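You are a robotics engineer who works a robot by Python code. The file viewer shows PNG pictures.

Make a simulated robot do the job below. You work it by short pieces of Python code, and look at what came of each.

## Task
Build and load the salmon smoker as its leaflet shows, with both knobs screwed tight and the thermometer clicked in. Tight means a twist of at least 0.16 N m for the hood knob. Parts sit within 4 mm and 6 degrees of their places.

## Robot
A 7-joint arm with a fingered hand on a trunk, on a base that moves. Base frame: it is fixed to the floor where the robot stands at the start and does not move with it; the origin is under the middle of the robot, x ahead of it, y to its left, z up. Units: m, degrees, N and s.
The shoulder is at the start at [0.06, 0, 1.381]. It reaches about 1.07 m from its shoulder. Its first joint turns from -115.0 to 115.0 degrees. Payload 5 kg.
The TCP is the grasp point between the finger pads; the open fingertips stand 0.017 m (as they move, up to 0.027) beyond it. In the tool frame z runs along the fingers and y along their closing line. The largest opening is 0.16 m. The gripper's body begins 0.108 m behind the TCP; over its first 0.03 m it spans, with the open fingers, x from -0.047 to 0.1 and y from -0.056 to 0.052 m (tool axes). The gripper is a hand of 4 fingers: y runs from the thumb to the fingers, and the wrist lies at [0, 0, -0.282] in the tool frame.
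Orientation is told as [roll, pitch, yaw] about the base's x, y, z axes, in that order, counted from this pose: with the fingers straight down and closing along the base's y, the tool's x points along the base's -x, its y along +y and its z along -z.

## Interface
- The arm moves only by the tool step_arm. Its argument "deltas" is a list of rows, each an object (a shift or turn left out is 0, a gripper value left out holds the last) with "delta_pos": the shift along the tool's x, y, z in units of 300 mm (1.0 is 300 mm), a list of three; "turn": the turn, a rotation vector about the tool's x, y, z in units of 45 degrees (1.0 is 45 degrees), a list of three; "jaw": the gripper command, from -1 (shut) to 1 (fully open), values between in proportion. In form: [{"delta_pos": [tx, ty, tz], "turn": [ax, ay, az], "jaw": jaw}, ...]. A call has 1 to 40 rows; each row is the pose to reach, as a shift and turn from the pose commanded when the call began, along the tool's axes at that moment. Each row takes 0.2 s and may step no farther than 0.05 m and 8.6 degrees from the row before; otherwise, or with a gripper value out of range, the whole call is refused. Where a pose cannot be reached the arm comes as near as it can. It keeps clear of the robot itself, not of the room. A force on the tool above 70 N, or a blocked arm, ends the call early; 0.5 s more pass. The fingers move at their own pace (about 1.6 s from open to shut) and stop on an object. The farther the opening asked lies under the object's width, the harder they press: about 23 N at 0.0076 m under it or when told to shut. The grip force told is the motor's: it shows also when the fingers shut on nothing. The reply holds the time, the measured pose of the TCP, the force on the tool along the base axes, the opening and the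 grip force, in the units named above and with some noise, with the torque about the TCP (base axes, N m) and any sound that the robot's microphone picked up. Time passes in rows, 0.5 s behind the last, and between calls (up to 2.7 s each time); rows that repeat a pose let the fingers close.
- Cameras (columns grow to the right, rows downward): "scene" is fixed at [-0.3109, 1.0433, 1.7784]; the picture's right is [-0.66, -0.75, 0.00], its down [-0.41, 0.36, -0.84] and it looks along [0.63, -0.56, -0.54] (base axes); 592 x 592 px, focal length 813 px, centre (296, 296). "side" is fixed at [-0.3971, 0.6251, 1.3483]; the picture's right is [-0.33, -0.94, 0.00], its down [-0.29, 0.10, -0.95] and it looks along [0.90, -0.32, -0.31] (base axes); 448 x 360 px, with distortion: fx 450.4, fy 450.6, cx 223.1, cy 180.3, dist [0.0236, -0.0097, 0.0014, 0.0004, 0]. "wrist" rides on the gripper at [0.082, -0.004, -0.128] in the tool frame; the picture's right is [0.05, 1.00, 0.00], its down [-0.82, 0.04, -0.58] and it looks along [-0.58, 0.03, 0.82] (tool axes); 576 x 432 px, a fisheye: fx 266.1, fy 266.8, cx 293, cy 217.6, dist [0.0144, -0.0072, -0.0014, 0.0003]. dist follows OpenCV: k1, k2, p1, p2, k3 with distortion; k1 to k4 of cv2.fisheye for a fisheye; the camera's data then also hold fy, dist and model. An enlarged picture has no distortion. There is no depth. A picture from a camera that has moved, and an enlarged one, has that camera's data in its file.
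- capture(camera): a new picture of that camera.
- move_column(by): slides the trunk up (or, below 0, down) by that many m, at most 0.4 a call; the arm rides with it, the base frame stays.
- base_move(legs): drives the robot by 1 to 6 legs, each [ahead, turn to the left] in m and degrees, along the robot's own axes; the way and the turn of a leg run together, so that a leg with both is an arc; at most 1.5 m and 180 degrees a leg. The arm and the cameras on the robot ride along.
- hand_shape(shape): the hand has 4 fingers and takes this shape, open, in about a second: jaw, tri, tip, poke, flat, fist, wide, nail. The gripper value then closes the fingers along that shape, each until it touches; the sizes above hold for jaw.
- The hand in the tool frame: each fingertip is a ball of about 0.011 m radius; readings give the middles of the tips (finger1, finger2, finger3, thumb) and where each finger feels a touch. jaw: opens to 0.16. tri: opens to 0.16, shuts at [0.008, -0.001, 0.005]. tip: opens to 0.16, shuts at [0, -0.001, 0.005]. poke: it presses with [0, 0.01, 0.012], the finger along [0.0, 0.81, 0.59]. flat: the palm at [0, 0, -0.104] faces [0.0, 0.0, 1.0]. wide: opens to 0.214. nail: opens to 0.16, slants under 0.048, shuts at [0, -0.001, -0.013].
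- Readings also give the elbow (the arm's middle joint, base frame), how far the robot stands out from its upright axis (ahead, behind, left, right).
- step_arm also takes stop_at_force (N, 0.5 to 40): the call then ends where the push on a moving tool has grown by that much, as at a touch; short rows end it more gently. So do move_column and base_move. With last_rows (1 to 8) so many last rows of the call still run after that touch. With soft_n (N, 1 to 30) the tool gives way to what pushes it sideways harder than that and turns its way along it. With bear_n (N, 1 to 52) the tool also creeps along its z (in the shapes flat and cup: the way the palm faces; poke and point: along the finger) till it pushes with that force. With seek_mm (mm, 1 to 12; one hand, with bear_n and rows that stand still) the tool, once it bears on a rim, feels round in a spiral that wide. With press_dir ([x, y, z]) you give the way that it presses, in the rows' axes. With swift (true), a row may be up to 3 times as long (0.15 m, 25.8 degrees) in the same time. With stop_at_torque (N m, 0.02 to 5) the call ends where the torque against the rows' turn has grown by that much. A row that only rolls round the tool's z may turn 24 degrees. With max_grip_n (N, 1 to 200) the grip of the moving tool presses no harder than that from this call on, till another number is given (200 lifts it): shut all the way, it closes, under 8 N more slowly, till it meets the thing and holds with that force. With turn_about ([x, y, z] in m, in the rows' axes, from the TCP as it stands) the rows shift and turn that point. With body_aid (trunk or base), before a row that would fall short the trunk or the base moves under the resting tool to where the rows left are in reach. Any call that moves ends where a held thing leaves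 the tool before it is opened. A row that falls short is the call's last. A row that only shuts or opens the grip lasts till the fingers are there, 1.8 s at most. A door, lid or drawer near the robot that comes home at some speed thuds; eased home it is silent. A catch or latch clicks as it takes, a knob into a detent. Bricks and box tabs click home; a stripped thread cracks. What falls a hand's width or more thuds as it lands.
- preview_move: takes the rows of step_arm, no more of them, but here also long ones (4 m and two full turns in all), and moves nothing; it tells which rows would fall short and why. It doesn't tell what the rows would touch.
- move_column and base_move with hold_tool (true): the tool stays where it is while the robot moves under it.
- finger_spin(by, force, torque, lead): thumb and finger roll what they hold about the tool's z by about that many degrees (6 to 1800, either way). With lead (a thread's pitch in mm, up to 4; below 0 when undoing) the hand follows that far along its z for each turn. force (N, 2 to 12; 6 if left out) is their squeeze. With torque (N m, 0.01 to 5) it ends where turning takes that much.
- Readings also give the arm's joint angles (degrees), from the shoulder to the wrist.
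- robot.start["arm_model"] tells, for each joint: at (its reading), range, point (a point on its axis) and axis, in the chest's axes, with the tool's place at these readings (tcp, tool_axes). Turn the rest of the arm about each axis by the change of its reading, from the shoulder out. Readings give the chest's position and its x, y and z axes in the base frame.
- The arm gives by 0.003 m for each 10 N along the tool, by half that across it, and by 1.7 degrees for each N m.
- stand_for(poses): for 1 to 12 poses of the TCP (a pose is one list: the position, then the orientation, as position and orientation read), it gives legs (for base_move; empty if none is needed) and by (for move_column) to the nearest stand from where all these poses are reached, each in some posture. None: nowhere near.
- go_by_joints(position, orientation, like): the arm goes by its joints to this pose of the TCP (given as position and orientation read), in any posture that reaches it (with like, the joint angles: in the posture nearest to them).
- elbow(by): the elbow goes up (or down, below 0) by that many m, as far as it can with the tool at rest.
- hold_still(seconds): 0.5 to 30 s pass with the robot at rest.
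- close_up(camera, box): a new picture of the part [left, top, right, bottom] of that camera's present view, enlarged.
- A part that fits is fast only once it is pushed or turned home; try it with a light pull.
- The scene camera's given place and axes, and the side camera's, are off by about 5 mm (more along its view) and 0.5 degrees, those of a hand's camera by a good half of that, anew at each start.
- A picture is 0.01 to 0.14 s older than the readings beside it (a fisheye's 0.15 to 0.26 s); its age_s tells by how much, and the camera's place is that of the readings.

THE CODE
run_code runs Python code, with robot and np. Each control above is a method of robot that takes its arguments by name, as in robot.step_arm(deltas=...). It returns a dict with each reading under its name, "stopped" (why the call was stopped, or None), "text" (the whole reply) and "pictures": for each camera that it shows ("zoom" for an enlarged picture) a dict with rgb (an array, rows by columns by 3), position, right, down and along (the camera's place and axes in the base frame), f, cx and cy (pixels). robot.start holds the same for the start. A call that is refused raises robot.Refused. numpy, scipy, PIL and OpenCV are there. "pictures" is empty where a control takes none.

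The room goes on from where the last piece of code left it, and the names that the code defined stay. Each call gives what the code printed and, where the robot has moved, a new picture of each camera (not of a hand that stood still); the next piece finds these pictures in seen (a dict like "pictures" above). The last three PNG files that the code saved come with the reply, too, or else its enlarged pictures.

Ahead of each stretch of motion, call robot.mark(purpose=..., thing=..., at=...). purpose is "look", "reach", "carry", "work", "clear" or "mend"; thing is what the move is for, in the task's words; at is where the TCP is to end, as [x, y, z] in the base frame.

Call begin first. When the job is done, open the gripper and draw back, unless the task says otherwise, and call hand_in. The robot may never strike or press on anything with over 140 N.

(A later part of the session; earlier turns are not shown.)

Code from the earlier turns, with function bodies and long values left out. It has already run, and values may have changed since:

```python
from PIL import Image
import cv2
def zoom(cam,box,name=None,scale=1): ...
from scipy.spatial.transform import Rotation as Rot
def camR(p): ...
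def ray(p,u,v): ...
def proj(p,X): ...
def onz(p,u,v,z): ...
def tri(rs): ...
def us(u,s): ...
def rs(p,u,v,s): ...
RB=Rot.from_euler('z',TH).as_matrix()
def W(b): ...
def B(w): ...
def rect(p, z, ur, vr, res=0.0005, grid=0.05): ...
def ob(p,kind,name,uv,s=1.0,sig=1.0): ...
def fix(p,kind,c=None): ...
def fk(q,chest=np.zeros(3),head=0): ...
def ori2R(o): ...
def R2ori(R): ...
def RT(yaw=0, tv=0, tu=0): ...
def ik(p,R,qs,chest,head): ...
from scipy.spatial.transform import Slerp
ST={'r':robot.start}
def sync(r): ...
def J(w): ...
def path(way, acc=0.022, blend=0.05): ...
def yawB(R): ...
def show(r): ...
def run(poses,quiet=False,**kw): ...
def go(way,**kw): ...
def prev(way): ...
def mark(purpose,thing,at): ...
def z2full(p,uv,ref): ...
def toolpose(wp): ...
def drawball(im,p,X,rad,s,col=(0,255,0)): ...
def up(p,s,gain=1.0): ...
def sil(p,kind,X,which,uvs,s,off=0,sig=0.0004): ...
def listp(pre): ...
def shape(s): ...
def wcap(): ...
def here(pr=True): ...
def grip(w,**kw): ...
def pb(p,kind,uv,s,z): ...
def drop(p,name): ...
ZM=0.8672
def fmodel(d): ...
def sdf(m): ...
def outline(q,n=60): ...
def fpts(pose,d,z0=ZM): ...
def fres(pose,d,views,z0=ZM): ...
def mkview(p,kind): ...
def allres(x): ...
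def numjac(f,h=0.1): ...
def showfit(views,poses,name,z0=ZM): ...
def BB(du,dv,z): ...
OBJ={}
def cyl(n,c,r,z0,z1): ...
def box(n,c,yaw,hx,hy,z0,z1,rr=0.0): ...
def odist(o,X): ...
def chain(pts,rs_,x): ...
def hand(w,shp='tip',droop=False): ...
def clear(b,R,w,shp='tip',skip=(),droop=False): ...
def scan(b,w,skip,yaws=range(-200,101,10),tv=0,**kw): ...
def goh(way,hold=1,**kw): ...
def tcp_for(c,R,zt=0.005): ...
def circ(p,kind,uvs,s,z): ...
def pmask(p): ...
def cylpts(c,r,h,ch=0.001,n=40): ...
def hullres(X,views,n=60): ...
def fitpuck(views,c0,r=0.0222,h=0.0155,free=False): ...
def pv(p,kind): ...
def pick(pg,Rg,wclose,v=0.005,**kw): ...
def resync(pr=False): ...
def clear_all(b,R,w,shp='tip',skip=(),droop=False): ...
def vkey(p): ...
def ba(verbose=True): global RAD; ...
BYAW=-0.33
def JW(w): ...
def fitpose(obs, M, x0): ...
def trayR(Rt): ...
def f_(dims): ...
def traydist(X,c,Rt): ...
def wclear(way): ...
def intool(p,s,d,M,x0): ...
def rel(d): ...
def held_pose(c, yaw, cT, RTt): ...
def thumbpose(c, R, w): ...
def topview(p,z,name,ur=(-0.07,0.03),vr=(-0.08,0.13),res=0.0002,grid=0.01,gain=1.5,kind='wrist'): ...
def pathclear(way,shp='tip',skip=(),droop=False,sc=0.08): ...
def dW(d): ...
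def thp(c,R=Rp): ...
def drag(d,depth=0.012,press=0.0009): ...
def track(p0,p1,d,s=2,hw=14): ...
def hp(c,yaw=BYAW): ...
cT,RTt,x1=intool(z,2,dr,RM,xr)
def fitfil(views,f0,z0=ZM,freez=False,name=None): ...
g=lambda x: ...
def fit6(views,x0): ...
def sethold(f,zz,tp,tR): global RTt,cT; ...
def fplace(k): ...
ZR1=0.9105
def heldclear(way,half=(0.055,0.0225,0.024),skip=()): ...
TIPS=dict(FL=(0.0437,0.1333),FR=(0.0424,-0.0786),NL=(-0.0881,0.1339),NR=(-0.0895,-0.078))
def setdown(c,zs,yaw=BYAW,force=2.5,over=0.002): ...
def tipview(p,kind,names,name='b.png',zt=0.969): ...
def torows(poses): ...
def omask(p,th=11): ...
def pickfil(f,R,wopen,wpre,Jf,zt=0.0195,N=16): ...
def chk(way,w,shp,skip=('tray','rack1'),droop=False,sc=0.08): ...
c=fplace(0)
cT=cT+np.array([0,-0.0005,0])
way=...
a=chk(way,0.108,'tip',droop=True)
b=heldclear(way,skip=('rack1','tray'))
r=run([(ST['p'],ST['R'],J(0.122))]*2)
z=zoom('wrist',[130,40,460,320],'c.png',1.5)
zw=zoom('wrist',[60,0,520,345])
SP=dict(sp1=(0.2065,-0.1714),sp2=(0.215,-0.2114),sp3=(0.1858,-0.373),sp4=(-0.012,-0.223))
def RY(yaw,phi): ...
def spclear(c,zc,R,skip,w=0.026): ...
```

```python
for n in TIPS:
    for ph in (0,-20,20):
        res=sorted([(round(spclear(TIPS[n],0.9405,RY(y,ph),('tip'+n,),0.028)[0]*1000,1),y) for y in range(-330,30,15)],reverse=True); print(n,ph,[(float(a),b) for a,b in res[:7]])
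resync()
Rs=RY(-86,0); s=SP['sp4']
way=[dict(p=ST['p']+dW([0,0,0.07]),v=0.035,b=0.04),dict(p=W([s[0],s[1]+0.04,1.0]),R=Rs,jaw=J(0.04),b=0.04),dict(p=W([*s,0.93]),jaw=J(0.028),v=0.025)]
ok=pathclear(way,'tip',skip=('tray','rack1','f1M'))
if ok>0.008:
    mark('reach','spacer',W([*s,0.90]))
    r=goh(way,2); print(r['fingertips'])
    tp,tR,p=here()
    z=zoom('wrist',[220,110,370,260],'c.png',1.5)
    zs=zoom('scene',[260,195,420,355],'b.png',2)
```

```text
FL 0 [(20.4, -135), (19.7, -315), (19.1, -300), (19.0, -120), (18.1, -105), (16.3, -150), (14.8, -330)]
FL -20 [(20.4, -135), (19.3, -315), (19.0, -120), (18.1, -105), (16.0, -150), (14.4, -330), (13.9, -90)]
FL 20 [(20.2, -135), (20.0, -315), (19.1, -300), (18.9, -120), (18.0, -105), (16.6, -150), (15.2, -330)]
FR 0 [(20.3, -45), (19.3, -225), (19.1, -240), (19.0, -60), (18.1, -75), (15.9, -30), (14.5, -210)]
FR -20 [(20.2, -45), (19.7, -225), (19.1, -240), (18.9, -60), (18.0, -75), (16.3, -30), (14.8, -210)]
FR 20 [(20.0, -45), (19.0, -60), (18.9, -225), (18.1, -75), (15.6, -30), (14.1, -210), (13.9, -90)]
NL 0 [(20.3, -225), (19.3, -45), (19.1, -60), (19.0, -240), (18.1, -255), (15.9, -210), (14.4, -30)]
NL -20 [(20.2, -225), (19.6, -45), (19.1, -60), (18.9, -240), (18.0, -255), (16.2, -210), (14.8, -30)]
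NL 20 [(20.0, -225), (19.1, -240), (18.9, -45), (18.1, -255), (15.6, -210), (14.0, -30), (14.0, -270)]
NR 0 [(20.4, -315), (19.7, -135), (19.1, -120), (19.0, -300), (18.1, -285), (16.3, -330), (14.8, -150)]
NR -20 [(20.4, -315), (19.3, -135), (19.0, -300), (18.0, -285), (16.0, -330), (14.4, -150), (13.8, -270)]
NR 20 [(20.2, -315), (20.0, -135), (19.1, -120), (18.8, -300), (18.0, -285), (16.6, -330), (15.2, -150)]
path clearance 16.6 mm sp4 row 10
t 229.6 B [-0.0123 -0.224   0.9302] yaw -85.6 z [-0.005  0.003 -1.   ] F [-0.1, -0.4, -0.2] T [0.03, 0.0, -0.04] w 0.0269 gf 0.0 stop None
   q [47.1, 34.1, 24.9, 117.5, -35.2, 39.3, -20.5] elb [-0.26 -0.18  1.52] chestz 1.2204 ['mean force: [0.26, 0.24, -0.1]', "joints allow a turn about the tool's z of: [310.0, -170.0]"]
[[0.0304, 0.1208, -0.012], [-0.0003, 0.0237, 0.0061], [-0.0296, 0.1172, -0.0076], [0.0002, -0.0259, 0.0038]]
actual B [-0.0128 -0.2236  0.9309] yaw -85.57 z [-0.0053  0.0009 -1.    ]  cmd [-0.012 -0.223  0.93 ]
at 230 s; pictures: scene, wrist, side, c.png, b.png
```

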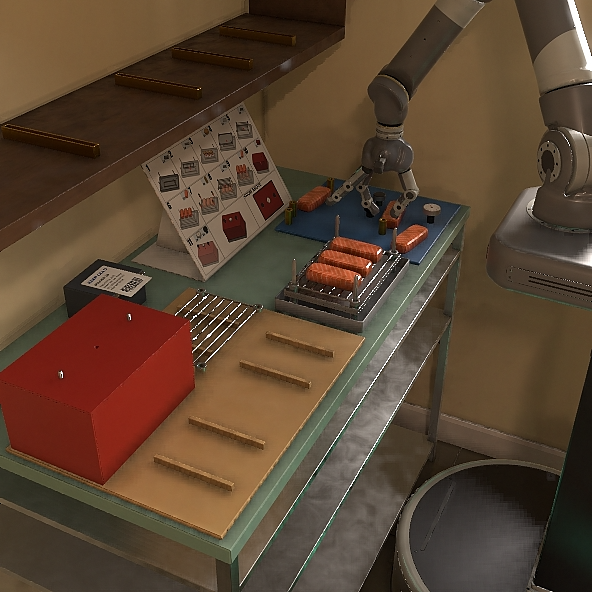

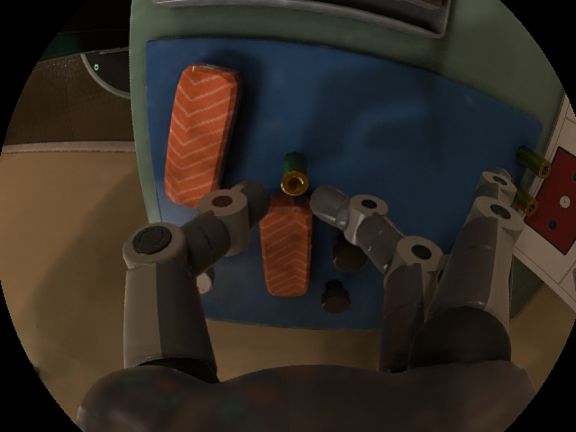

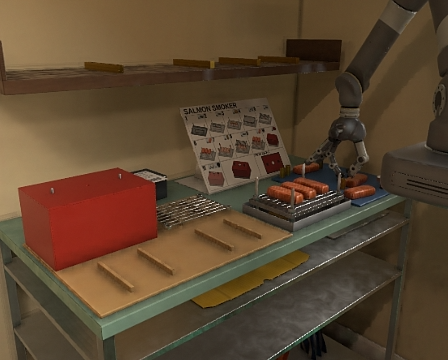

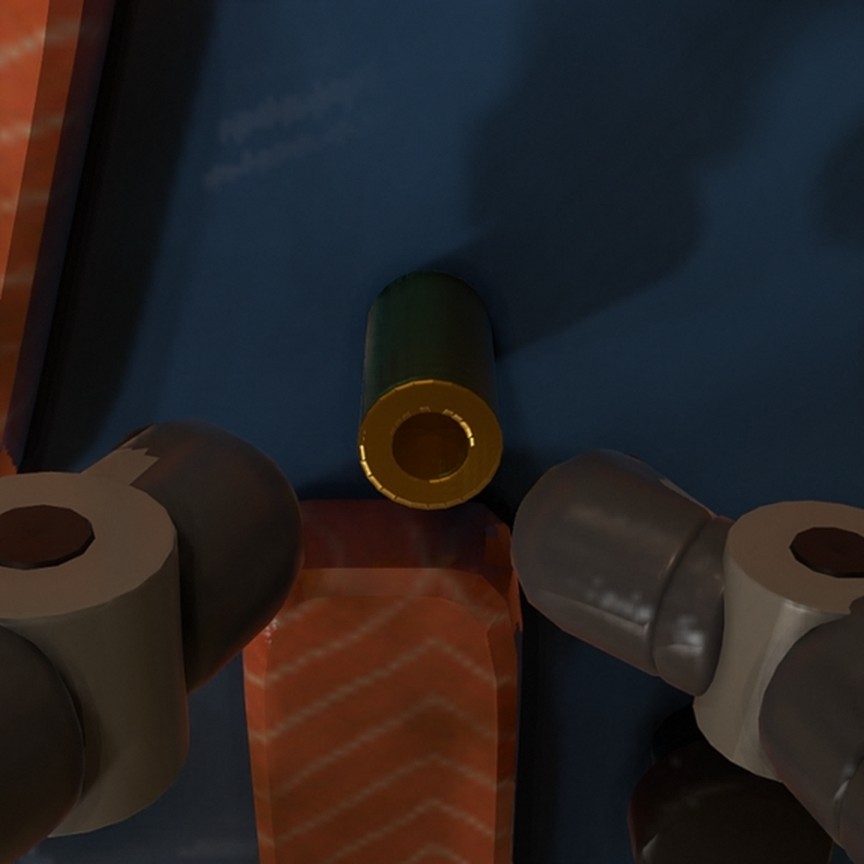

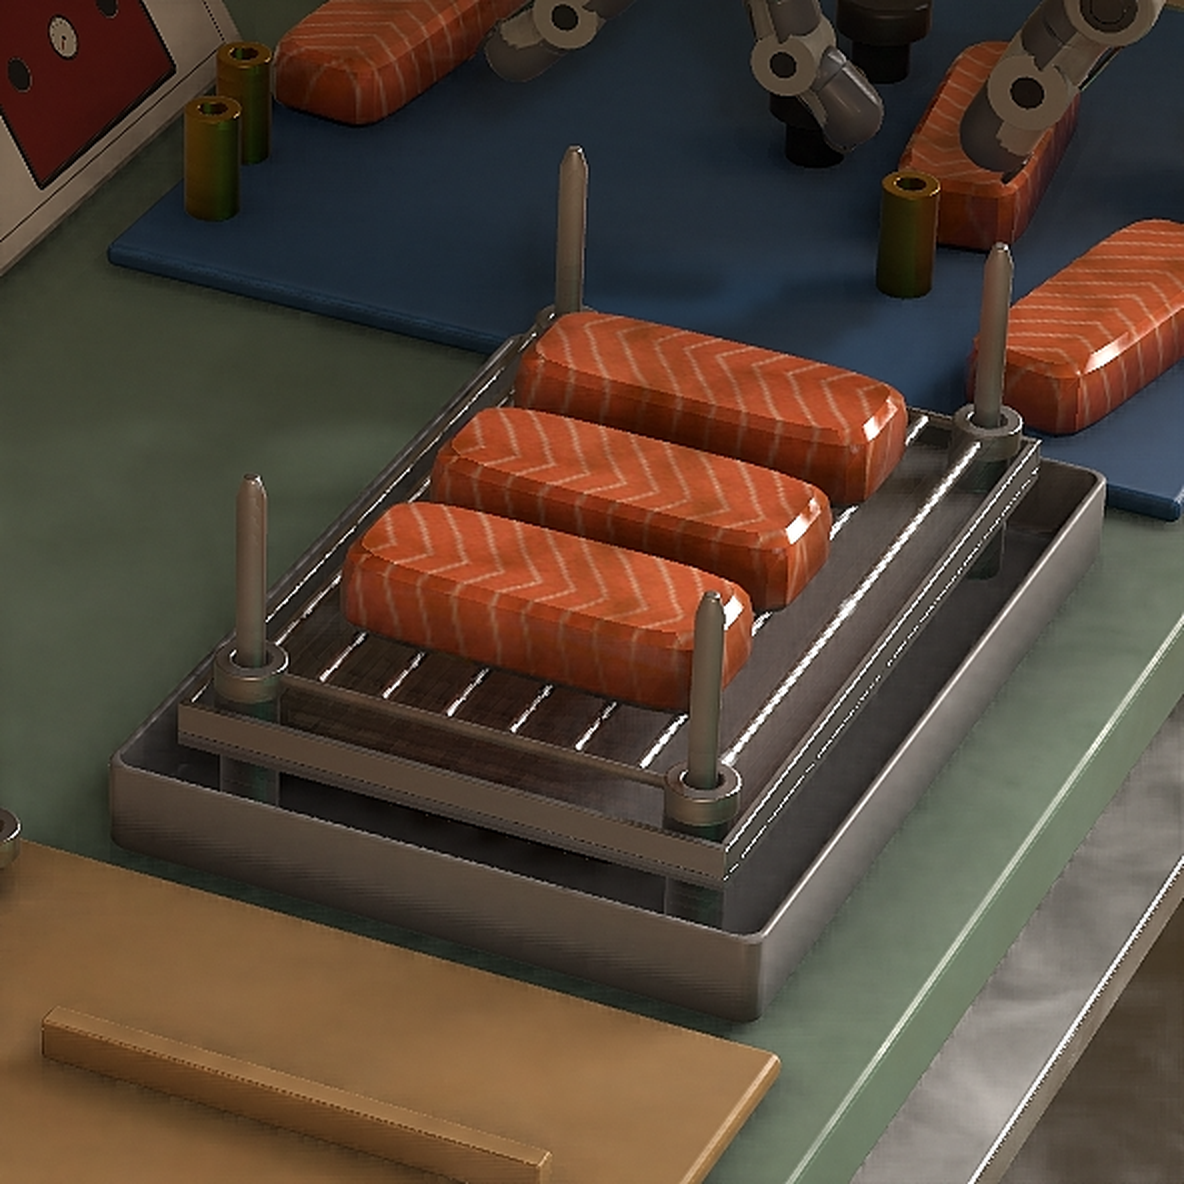

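```python
s=pb(z,'wrist',(431.5,444),1.5,0.9027); print(s,'dia',np.linalg.norm(pb(z,'wrist',(360,444),1.5,0.9027)-pb(z,'wrist',(503,447),1.5,0.9027)),'hole',np.linalg.norm(pb(z,'wrist',(392,444),1.5,0.9027)-pb(z,'wrist',(472,447),1.5,0.9027)),'bottom edge',pb(z,'wrist',(430,272),1.5,ZM))
def syncpic():
    # commanded pose := blend of picture pose and reading
    return resync()
def picksp(s,R,zc=0.8937,N=14):
    resync()
    pg=tcp_for([s[0],s[1],zc],R,0.005)
    r=go([dict(p=pg+dW([0,0,0.018]),R=R,v=0.01,b=0.004),dict(p=pg,v=0.005)],stop_at_force=4)
    if r['stopped'] or r.get('touch'): return None
    return r
r=picksp(s,Rs)
tp,tR,p=here()
z=zoom('wrist',[220,130,370,280],'c.png',1.5)
```

```text
[-0.0118 -0.224   0.9027] dia 0.01788603392545801 hole 0.010013060713368552 bottom edge [-0.0129 -0.2155  0.8672]
t 231.4 B [-0.0109 -0.2227  0.8975] yaw -86.2 z [ 0.003  0.    -1.   ] F [0.8, -0.2, -0.8] T [0.01, -0.01, 0.0] w 0.0281 gf 0.2 stop None
   q [44.7, 37.9, 22.0, 117.4, -36.3, 34.2, -16.4] elb [-0.24 -0.19  1.5 ] chestz 1.2204 ["joints allow a turn about the tool's z of: [290.0, -170.0]"]
actual B [-0.0113 -0.223   0.8977] yaw -86.07 z [ 0.0041 -0.0018 -1.    ]  cmd [-0.0118 -0.224   0.8987]
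at 231 s; pictures: scene, wrist, side, c.png
```

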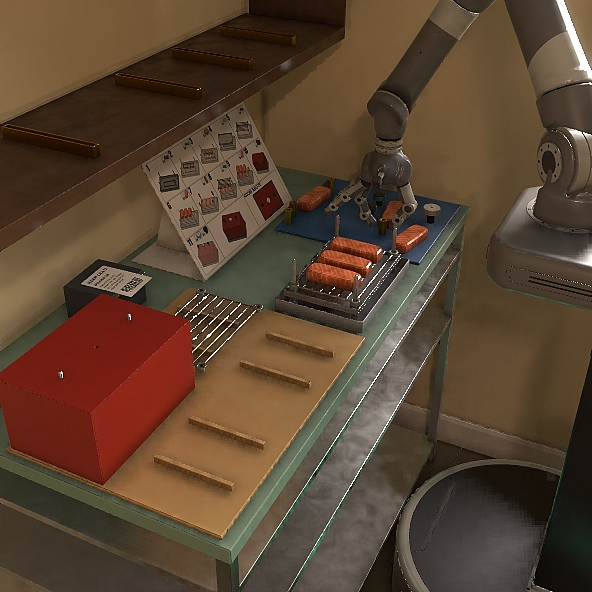

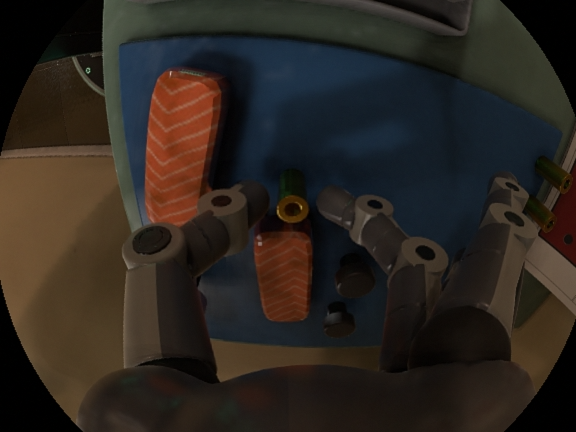

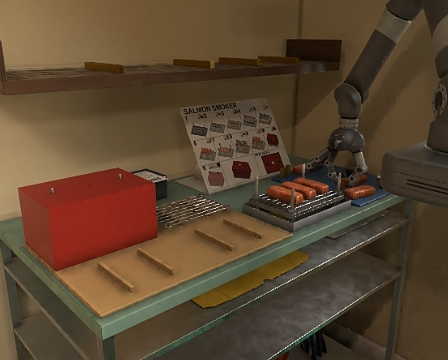

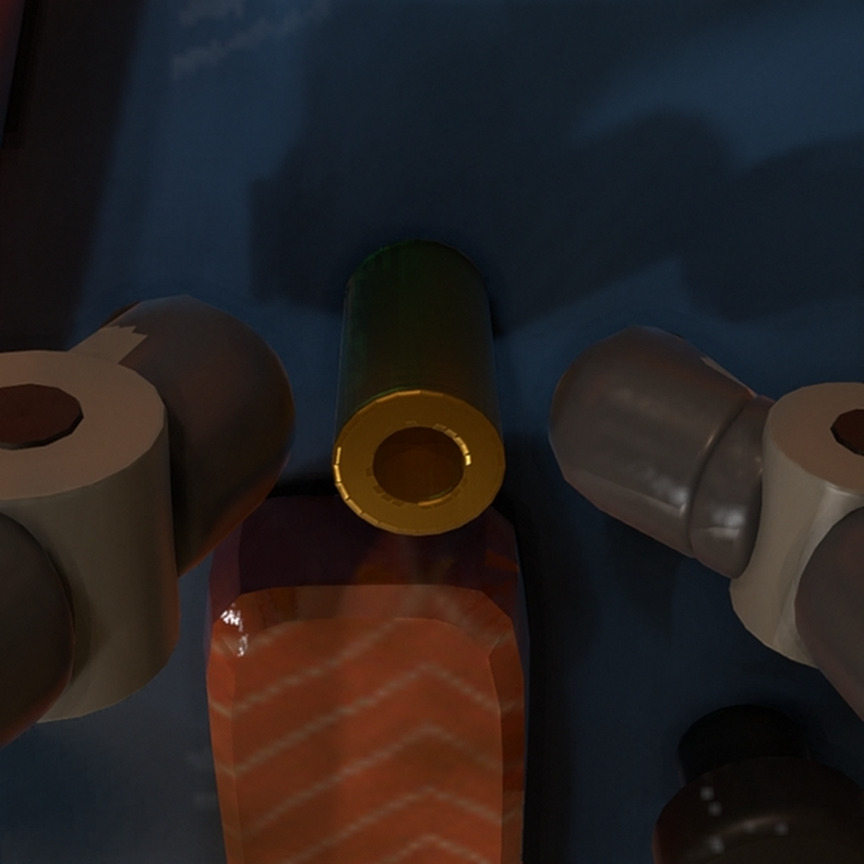

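```python
def toolxyz(z,uv,s,zb):
    tp,tR=toolpose(z); return tR.T@(W(pb(z,'wrist',uv,s,zb))-tp)
e=toolxyz(z,(419,463),1.5,0.9027); print(e)
p1=rel([e[0],e[1],0])
r=run([(p1,ST['R'],J(0.021)),(p1,ST['R'],J(0.021)),(p1,ST['R'],-1),(p1,ST['R'],-1)],max_grip_n=14); print(r['fingertips'],r.get('touch'))
tp,tR,p=here()
z=zoom('wrist',[220,130,370,280],'c.png',1.5)
zd=zoom('side',[322,160,372,200],'b.png',2.0)
```

```text
[ 0.0008 -0.0006 -0.005 ]
t 233.0 B [-0.0114 -0.2231  0.8986] yaw -86.2 z [ 0.003  0.    -1.   ] F [0.3, -0.5, -0.2] T [-0.03, 0.0, -0.04] w 0.0132 gf 14.5 stop None
   q [44.6, 37.7, 22.0, 117.6, -36.3, 34.1, -16.2] elb [-0.24 -0.19  1.5 ] chestz 1.2204 ['mean force: [0.01, -0.13, 0.33]', 'touch: [-, [0.0, 0.0067, 0.0057], -, [-0.0006, -0.0088, 0.0042]]', "joints allow a turn about the tool's z of: [290.0, -170.0]"]
[[0.0298, 0.1123, -0.0053], [-0.0002, 0.0154, 0.0061], [-0.0298, 0.1164, -0.0086], [0.0, -0.0189, 0.0045]] [None, [0.0, 0.0067, 0.0057], None, [-0.0006, -0.0088, 0.0042]]
actual B [-0.0122 -0.2219  0.8994] yaw -86.10 z [ 0.0038 -0.0036 -1.    ]  cmd [-0.0125 -0.2232  0.8987]
at 233 s; pictures: scene, wrist, side, c.png, b.png
```

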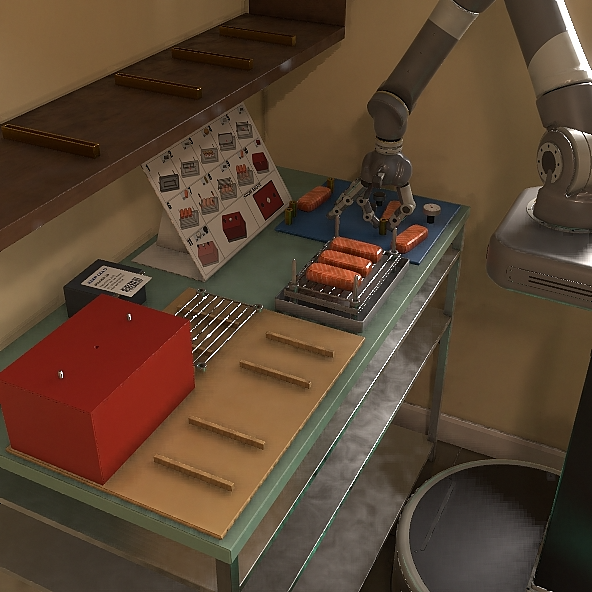

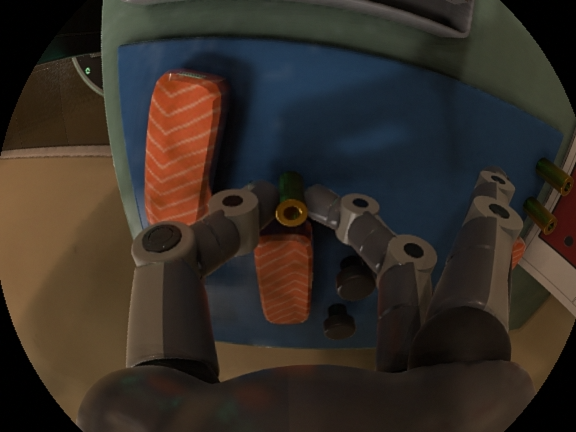

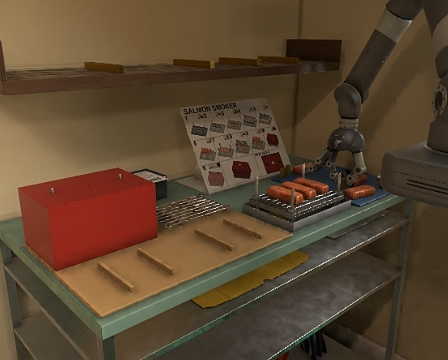

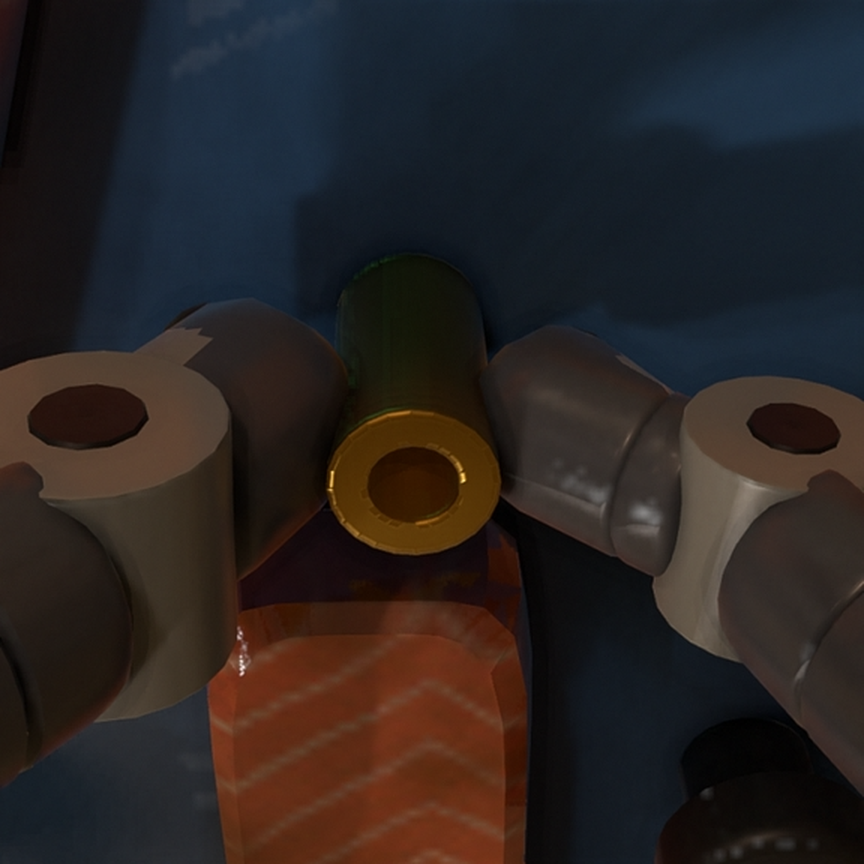

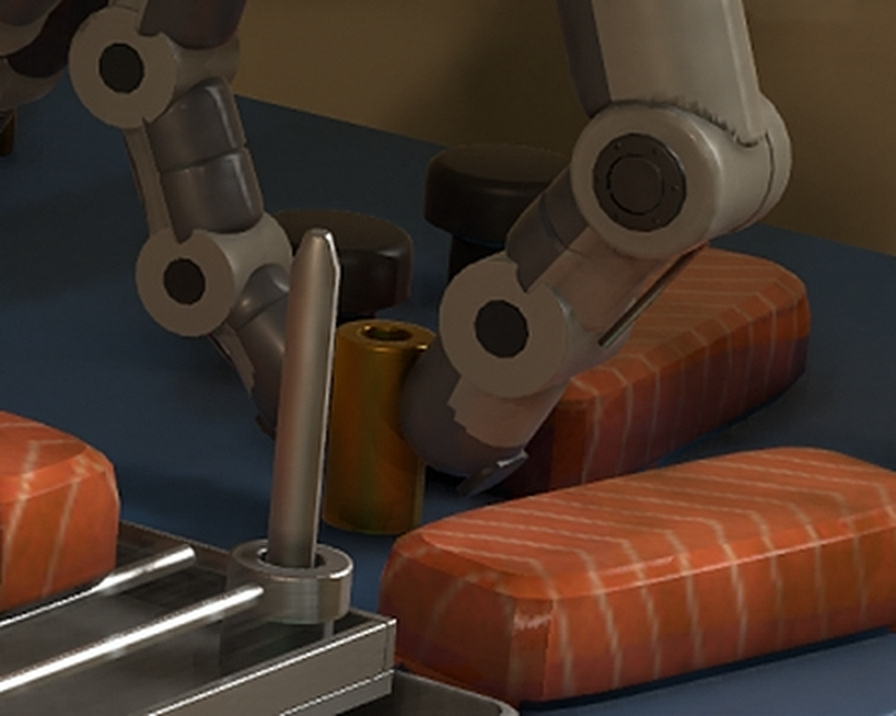

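```python
def sphold(z,uv,s,ztop=0.9027):
    global cT,RTt
    tp,tR=toolpose(z); zt=0.5*(B(tp)[2]+B(ST['r']['position'])[2])
    top=toolxyz(z,uv,s,ztop+(B(tp)[2]-zt))
    RTt=tR.T@RB; cT=top+RTt@np.array([0,0,-0.0355]); print('top',top,'bottom',cT)
def sppose(c,dyaw): return hp(c,dyaw)
sphold(z,(414,483),1.5); del OBJ['sp4']
t=TIPS['FR']; dy=11
way=[dict(**hp([s[0],s[1]+0.005,0.95],0),v=0.035,b=0.04),dict(**hp([t[0],t[1]-0.004,1.0],dy),v=0.03,b=0.02),dict(**hp([*t,0.975],dy),v=0.01)]
a=chk(way,0.016,'tip',droop=True,skip=('tray','rack1','tipFR')); b=heldclear(way,(0.009,0.009,0.035),skip=('rack1','tray'))
def postviews(n,zc=0.98):
    X=W([*TIPS[n],zc]); out=[]
    for cam,hw,nm in (('scene',22,'a.png'),('side',16,'b.png')):
        q=proj(fix(robot.start['pictures'][cam],cam),X[None])[0]
        p=zoom(cam,[q[0]-hw*1.0,q[1]-hw,q[0]+hw*1.0,q[1]+hw]); f=fix(p,cam)
        im=np.clip(p['rgb']*1.3,0,255).astype(np.uint8).copy()
        for zz in np.arange(0.93,1.03,0.004):
            a=proj(f,W([*TIPS[n],zz])[None])[0]; cv2.circle(im,(int(round(a[0])),int(round(a[1]))),1,(0,255,0),-1)
        out.append(im)
    h=min(i.shape[0] for i in out); Image.fromarray(np.hstack([cv2.resize(i,(int(i.shape[1]*592/i.shape[0]),592)) for i in out])).save('a.png')
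if min(a,b)>0.004:
    mark('carry','spacer',hp([*t,0.9135],dy)['p'])
    r=goh(way,1); print(r.get('touch'))
    tp,tR,p=here(); print('bottom',B(tp+tR@cT),B(np.array(r['position'])+ori2R(r['orientation'])@cT),t)
    z=zoom('wrist',[220,100,370,250],'c.png',1.5)
    postviews('FR')
```

```text
top [-0.0026 -0.001  -0.0037] bottom [-0.0024 -0.0011  0.0318]
path clearance 28.9 mm C row 0
held clearance [('tipFR', np.float64(6.0)), ('C', np.float64(16.8)), ('B', np.float64(40.6)), ('f1R', np.float64(46.6))]
t 235.7 B [ 0.0429 -0.076   1.0063] yaw -75.4 z [ 0.007  0.    -1.   ] F [-0.3, 0.2, 0.2] T [-0.03, -0.02, 0.0] w 0.0132 gf 14.1 stop None
   q [35.2, 27.3, 33.6, 115.6, -34.9, 49.8, -17.3] elb [-0.25 -0.11  1.55] chestz 1.2203 ['touch: [-, [0.0001, 0.0075, 0.0052], -, [0.0001, -0.009, 0.0041]]', "joints allow a turn about the tool's z of: [320.0, -170.0]"]
[None, [0.0001, 0.0075, 0.0052], None, [0.0001, -0.009, 0.0041]]
actual B [ 0.0427 -0.0746  1.0059] yaw -75.36 z [ 0.0092 -0.0016 -1.    ]  cmd [ 0.0427 -0.0759  1.0068]
bottom [ 0.0425 -0.0773  0.9741] [ 0.0426 -0.0787  0.9745] (0.0424, -0.0786)
at 236 s; pictures: scene, wrist, side, c.png, a.png
```

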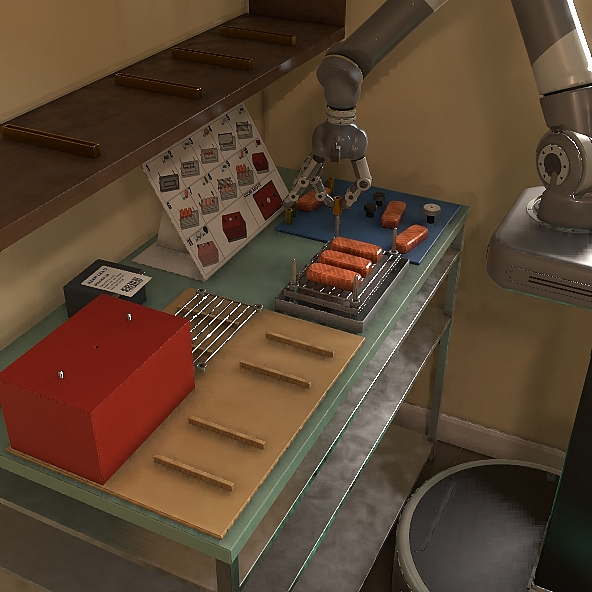

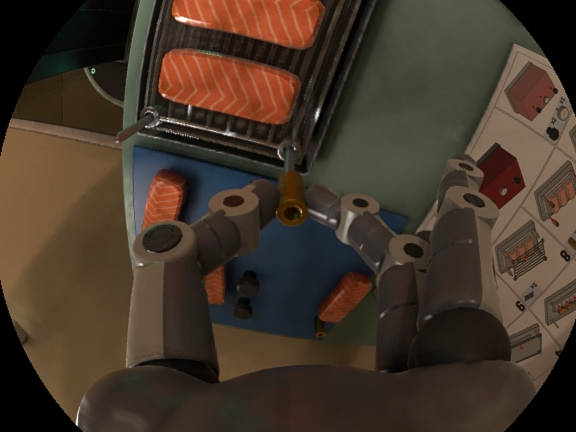

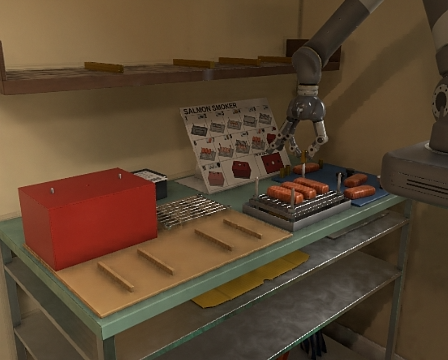

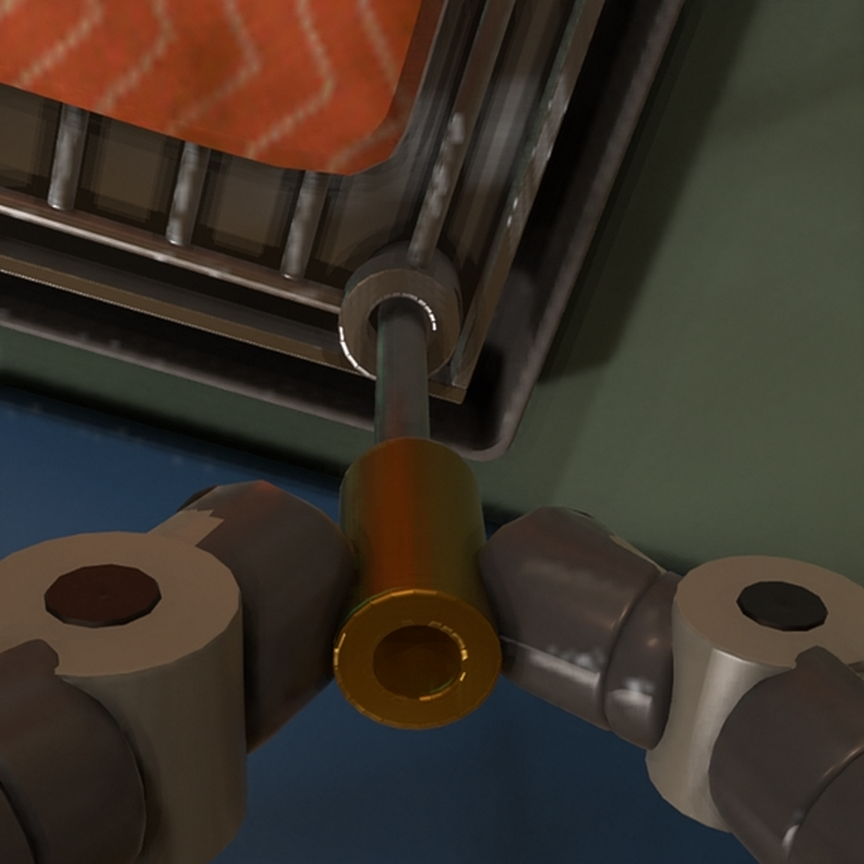

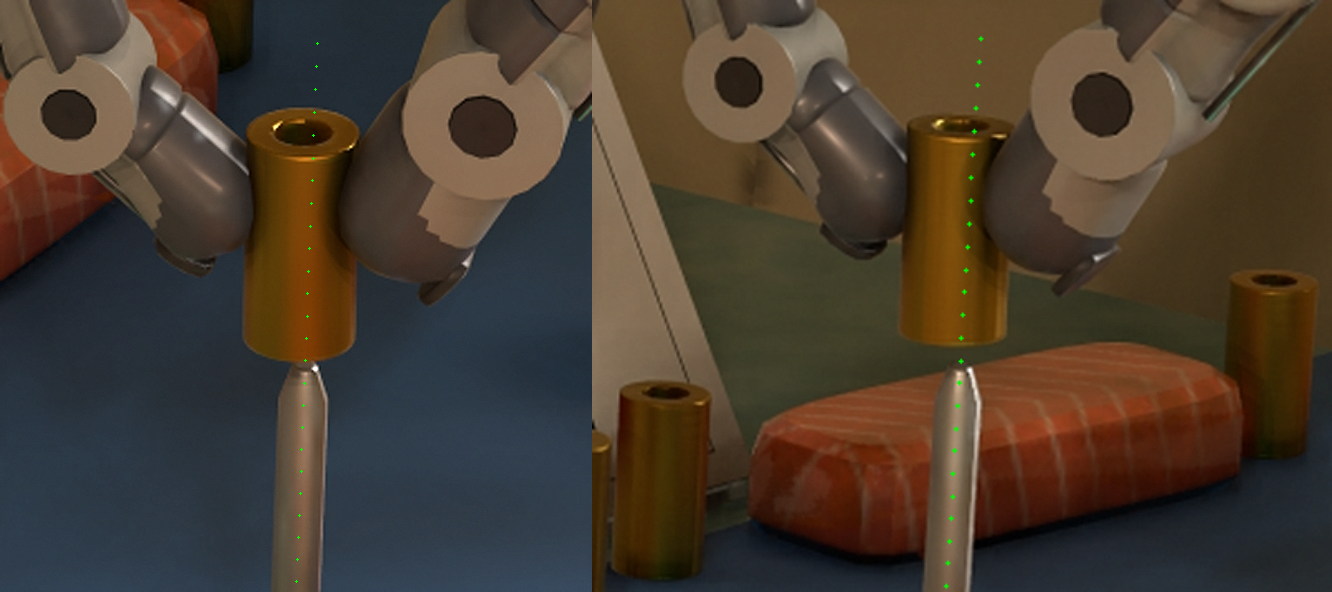

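```python
def slide(corr,zb,zend=0.9122,force=4):
    p0=ST['p']+dW([corr[0],corr[1],0])
    r=go([dict(p=p0+dW([0,0,-0.002]),v=0.003,b=0),dict(p=p0+dW([0,0,-0.012]),v=0.004,b=0),dict(p=p0+dW([0,0,zend+0.005-zb]),v=0.005,b=0),dict(p=p0+dW([0,0,zend-zb]),v=0.0025)],stop_at_force=force)
    tp,tR,p=here(False); zb=B(tp+tR@cT); print('bottom',zb,r.get('touch')); return r,zb
r,zb=slide((-0.0007,-0.0013),0.9745)
postviews('FR',0.94)
```

```text
t 239.0 B [ 0.0428 -0.0766  0.9449] yaw -75.4 z [ 0.007  0.    -1.   ] F [1.1, -2.0, 0.5] T [-0.01, 0.0, 0.04] w 0.0132 gf 14.0 stop None
   q [31.4, 33.7, 28.9, 116.6, -37.9, 41.5, -10.8] elb [-0.22 -0.12  1.52] chestz 1.2203 ['touch: [-, [-0.0003, 0.008, 0.0052], -, [0.0002, -0.0087, 0.0037]]', "joints allow a turn about the tool's z of: [300.0, -180.0]"]
bottom [ 0.0425 -0.0784  0.9134] [None, [-0.0003, 0.008, 0.0052], None, [0.0002, -0.0087, 0.0037]]
at 239 s; pictures: scene, wrist, side, a.png
```

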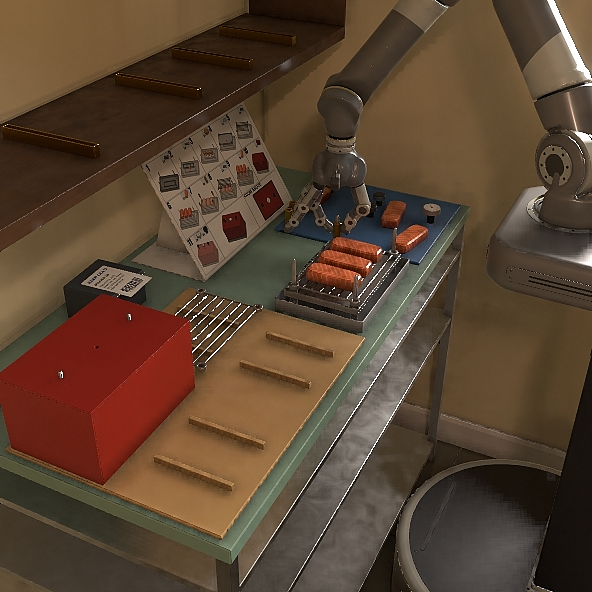

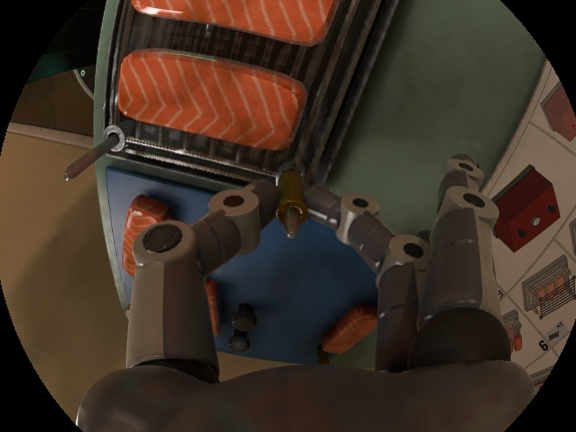

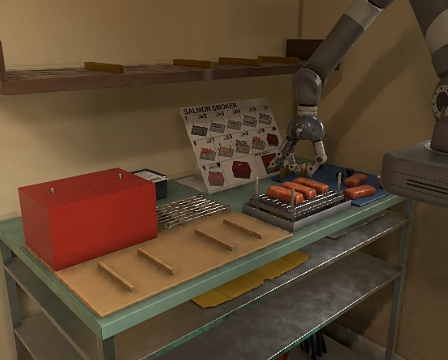

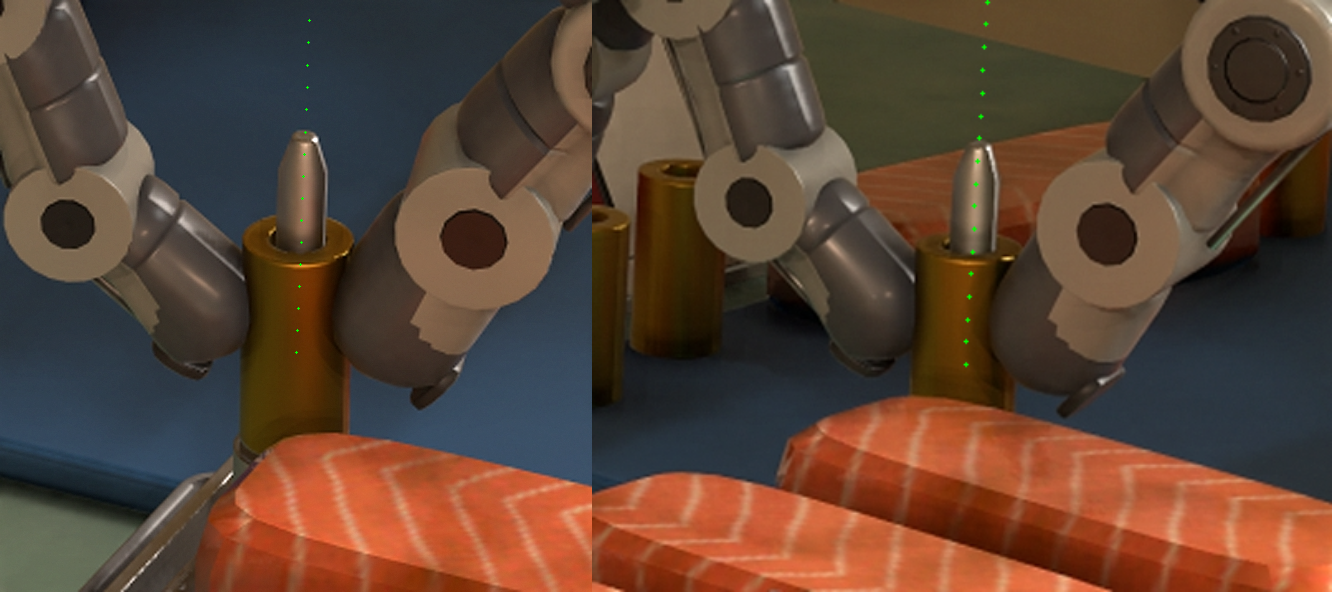

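```python
mark('clear','spacer',ST['p']+dW([0,0,0.06]))
r=run([(ST['p'],ST['R'],J(0.03))]*2); print(r.get('touch'))
cyl('sFR',TIPS['FR'],0.009,0.913,0.9487)
for n in ('sp1','sp2','sp3'): cyl(n,SP[n],0.009,ZM,0.9027)
resync()
def RYT(yaw,phi,tv=0): return RT(yaw,tv)@Rot.from_euler('y',phi,degrees=True).as_matrix()
def dense(way,shp='tip',skip=(),droop=False,w=None):
    ps=[(ST['p'],ST['R'],ST['jaw'])]+path(way); best={}
    for (p0,Ra,j0),(p1,Rb,j1) in zip(ps[:-1],ps[1:]):
        n=max(1,int(np.linalg.norm(p1-p0)/0.008))
        sl=Slerp([0,1],Rot.from_matrix([Ra,Rb]))
        for t_ in np.arange(1,n+1)/n:
            ww=w if w else (j0+(j1-j0)*t_+1)*0.08
            d,k=clear(B(p0+(p1-p0)*t_),sl(t_).as_matrix(),ww,shp,skip,droop); best[k]=min(best.get(k,9),d)
    return [(k,round(float(best[k])*1000,1)) for k in sorted(best,key=best.get)[:4]]
s=SP['sp3']
for y,ph in [(-92,-25),(-92,-30),(-96,-30),(-96,20)]:
    Rs=RYT(y,ph,3); pg=B(tcp_for([*s,0.8937],Rs,0.005))
    way=[dict(p=ST['p']+dW([0,0,0.055]),v=0.03,b=0.025),dict(p=W([0.11,-0.36,0.99]),R=Rs,b=0.05),dict(p=W(pg+[-0.008,-0.016,0.03]),v=0.03,b=0.012),dict(p=W(pg+[0,-0.002,0.012]),v=0.008)]
    print(y,ph,dense(way,skip=('tipFR','sFR')),spclear(s,0.8937,Rs,('sp3',),0.03))
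```

```text
t 240.4 B [ 0.0422 -0.0769  0.9451] yaw -75.4 z [ 0.007  0.    -1.   ] F [0.1, 0.4, 0.4] T [0.02, 0.02, -0.03] w 0.0296 gf 0.1 stop None
   q [31.4, 33.7, 29.0, 116.6, -37.9, 41.4, -10.8] elb [-0.22 -0.12  1.52] chestz 1.2203 ['mean force: [0.81, -0.77, 0.37]', "joints allow a turn about the tool's z of: [300.0, -180.0]"]
None
-92 -25 [('sp3', 6.2), ('shelf', 10.4), ('f1R', 23.9), ('kn1', 82.8)] (np.float64(0.008661776827707064), 'F')
-92 -30 [('sp3', 6.2), ('shelf', 17.0), ('f1R', 23.9), ('kn1', 82.9)] (np.float64(0.00822846206574354), 'F')
-96 -30 [('sp3', 6.0), ('shelf', 10.0), ('f1R', 23.9), ('rack1', 84.5)] (np.float64(0.008736424522949567), 'F')
-96 20 [('sp3', 6.1), ('wall', 8.3), ('f1R', 23.4), ('shelf', 72.0)] (np.float64(0.009669317187307533), 'F')
at 240 s; pictures: scene, wrist, side
```

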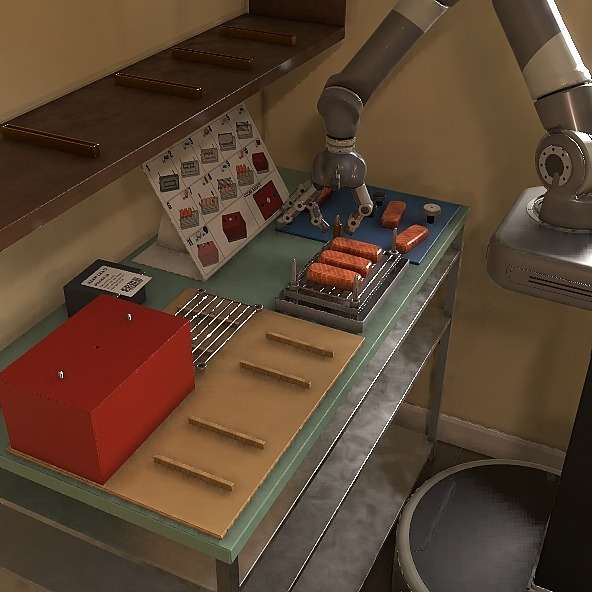

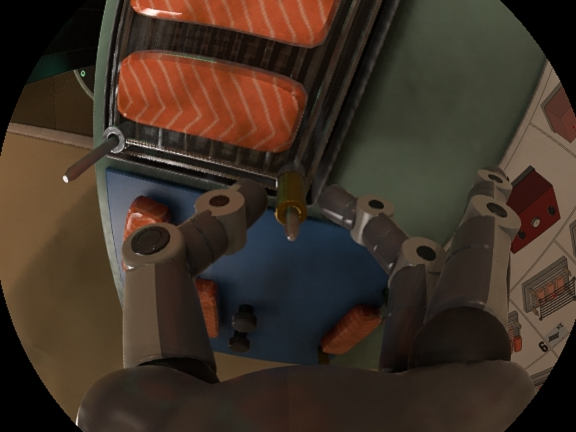

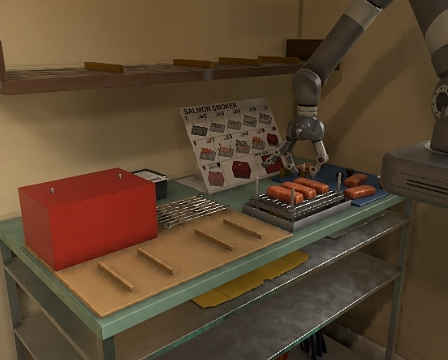

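```python
Rs=RYT(-92,-30,3); pg=B(tcp_for([*s,0.8937],Rs,0.005))
way=[dict(p=ST['p']+dW([0,0,0.055]),v=0.03,b=0.025),dict(p=W([0.11,-0.36,0.99]),R=Rs,b=0.05),dict(p=W(pg+[-0.008,-0.016,0.03]),v=0.03,b=0.012),dict(p=W(pg+[0,-0.002,0.014]),v=0.008)]
t_=robot.preview_move(deltas=torows(path(way)))['text']; print(t_[:200])
if 'would fall short' not in t_:
    mark('reach','spacer',W(pg))
    r=goh(way,1); print(r['fingertips'],r.get('touch'))
    tp,tR,p=here()
    z=zoom('wrist',[220,110,370,260],'c.png',1.5)
    zd=zoom('side',[250,40,390,200],'b.png',2.0)
```

```text
every row is in reach
fingertips at the last pose, as now bent (base frame): [[1.148, -0.217, 0.91], [1.072, -0.282, 0.907], [1.168, -0.263, 0.943], [1.022, -0.3, 0.906]]
t 243.8 B [ 0.1879 -0.3716  0.9112] yaw -92.1 z [ 0.021 -0.502 -0.865] F [0.1, 0.9, -0.1] T [-0.03, 0.0, -0.01] w 0.0295 gf 0.0 stop None
   q [22.3, 56.5, 5.8, 78.0, -63.3, 51.7, 4.5] elb [-0.12 -0.14  1.4 ] chestz 1.22 ["joints allow a turn about the tool's z of: [250.0, -180.0]"]
[[0.0298, 0.1252, -0.0148], [0.0, 0.0249, 0.0056], [-0.0298, 0.1236, -0.0153], [0.0001, -0.0279, 0.0032]] None
actual B [ 0.1878 -0.3732  0.9096] yaw -92.11 z [ 0.0206 -0.5044 -0.8632]  cmd [ 0.1857 -0.3725  0.912 ]
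at 244 s; pictures: scene, wrist, side, c.png, b.png
```

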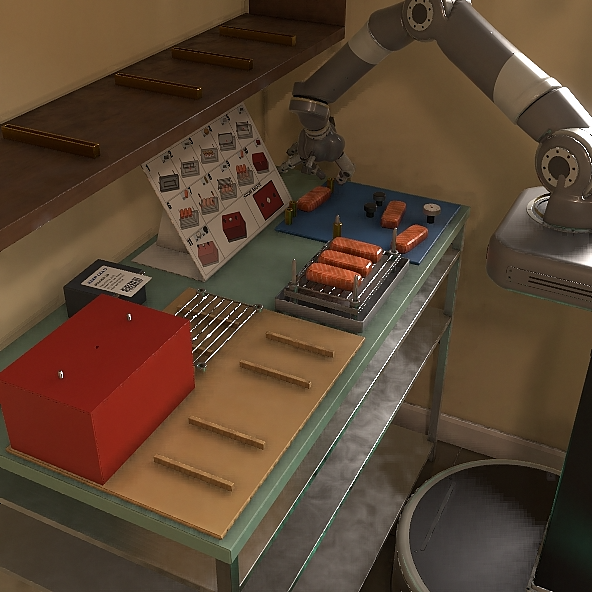

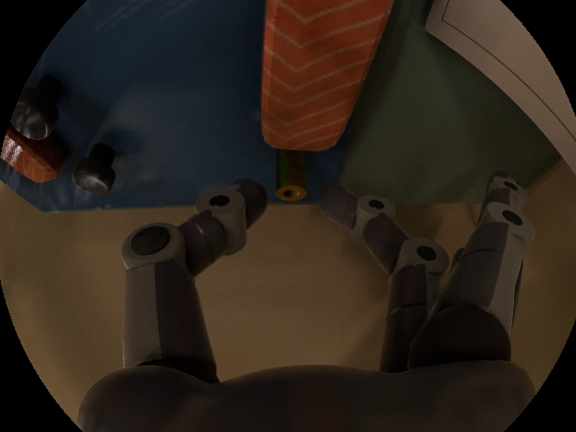

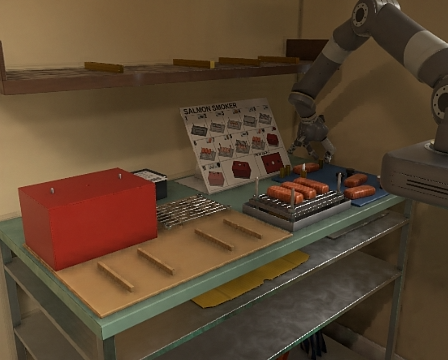

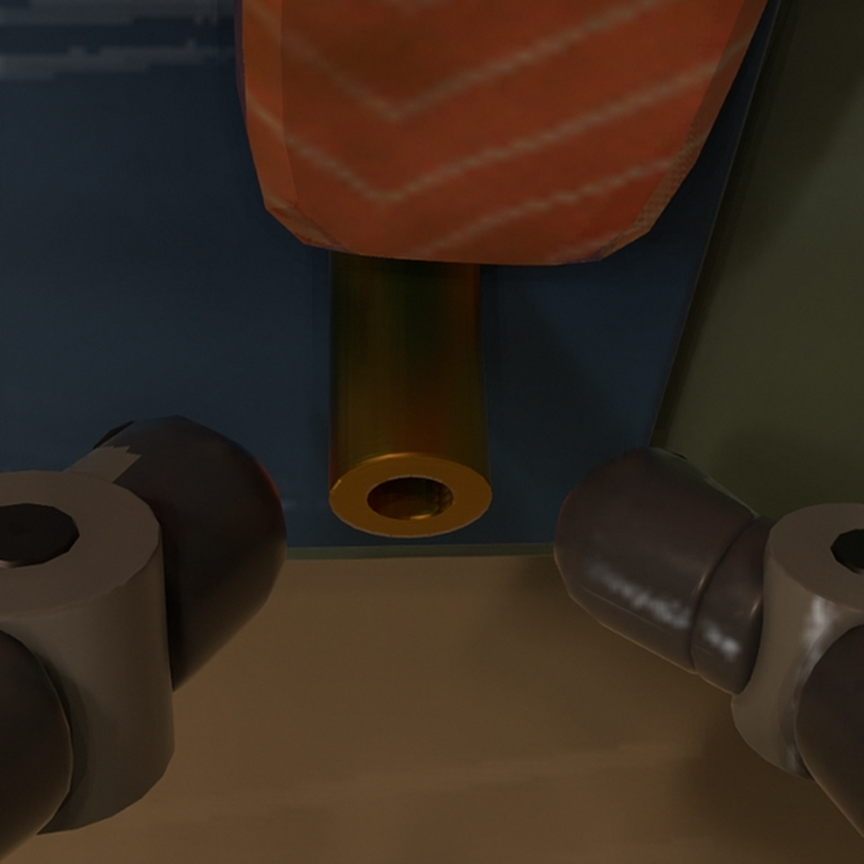

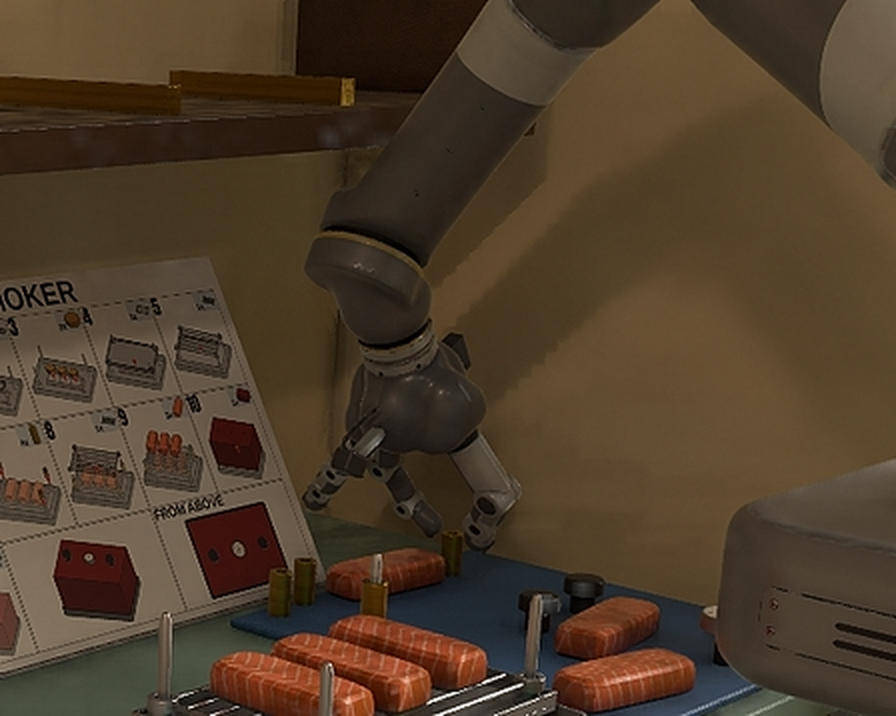

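```python
m=pb(z,'wrist',(410.5,495),1.5,0.9027); print(m)
s=(m[0]*0.5+0.1858*0.5,-0.373)
resync()
pg=tcp_for([*s,0.8937],Rs,0.005)
r=go([dict(p=pg,R=Rs,v=0.005)],stop_at_force=4); print(r.get('touch'))
z=zoom('wrist',[220,130,370,280],'c.png',1.5); tp,tR=toolpose(z); print(B(tp),B(pg))
```

```text
[ 0.1865 -0.3706  0.9027]
t 244.9 B [ 0.1869 -0.3693  0.899 ] yaw -92.0 z [ 0.03  -0.498 -0.867] F [-0.6, 0.7, 1.0] T [0.0, 0.01, 0.02] w 0.0295 gf 0.1 stop None
   q [22.2, 57.2, 5.5, 78.7, -63.5, 49.8, 6.6] elb [-0.11 -0.14  1.4 ] chestz 1.22 ["joints allow a turn about the tool's z of: [240.0, -180.0]"]
None
[ 0.186  -0.3695  0.8995] [ 0.186  -0.3705  0.898 ]
at 245 s; pictures: scene, wrist, side, c.png
```

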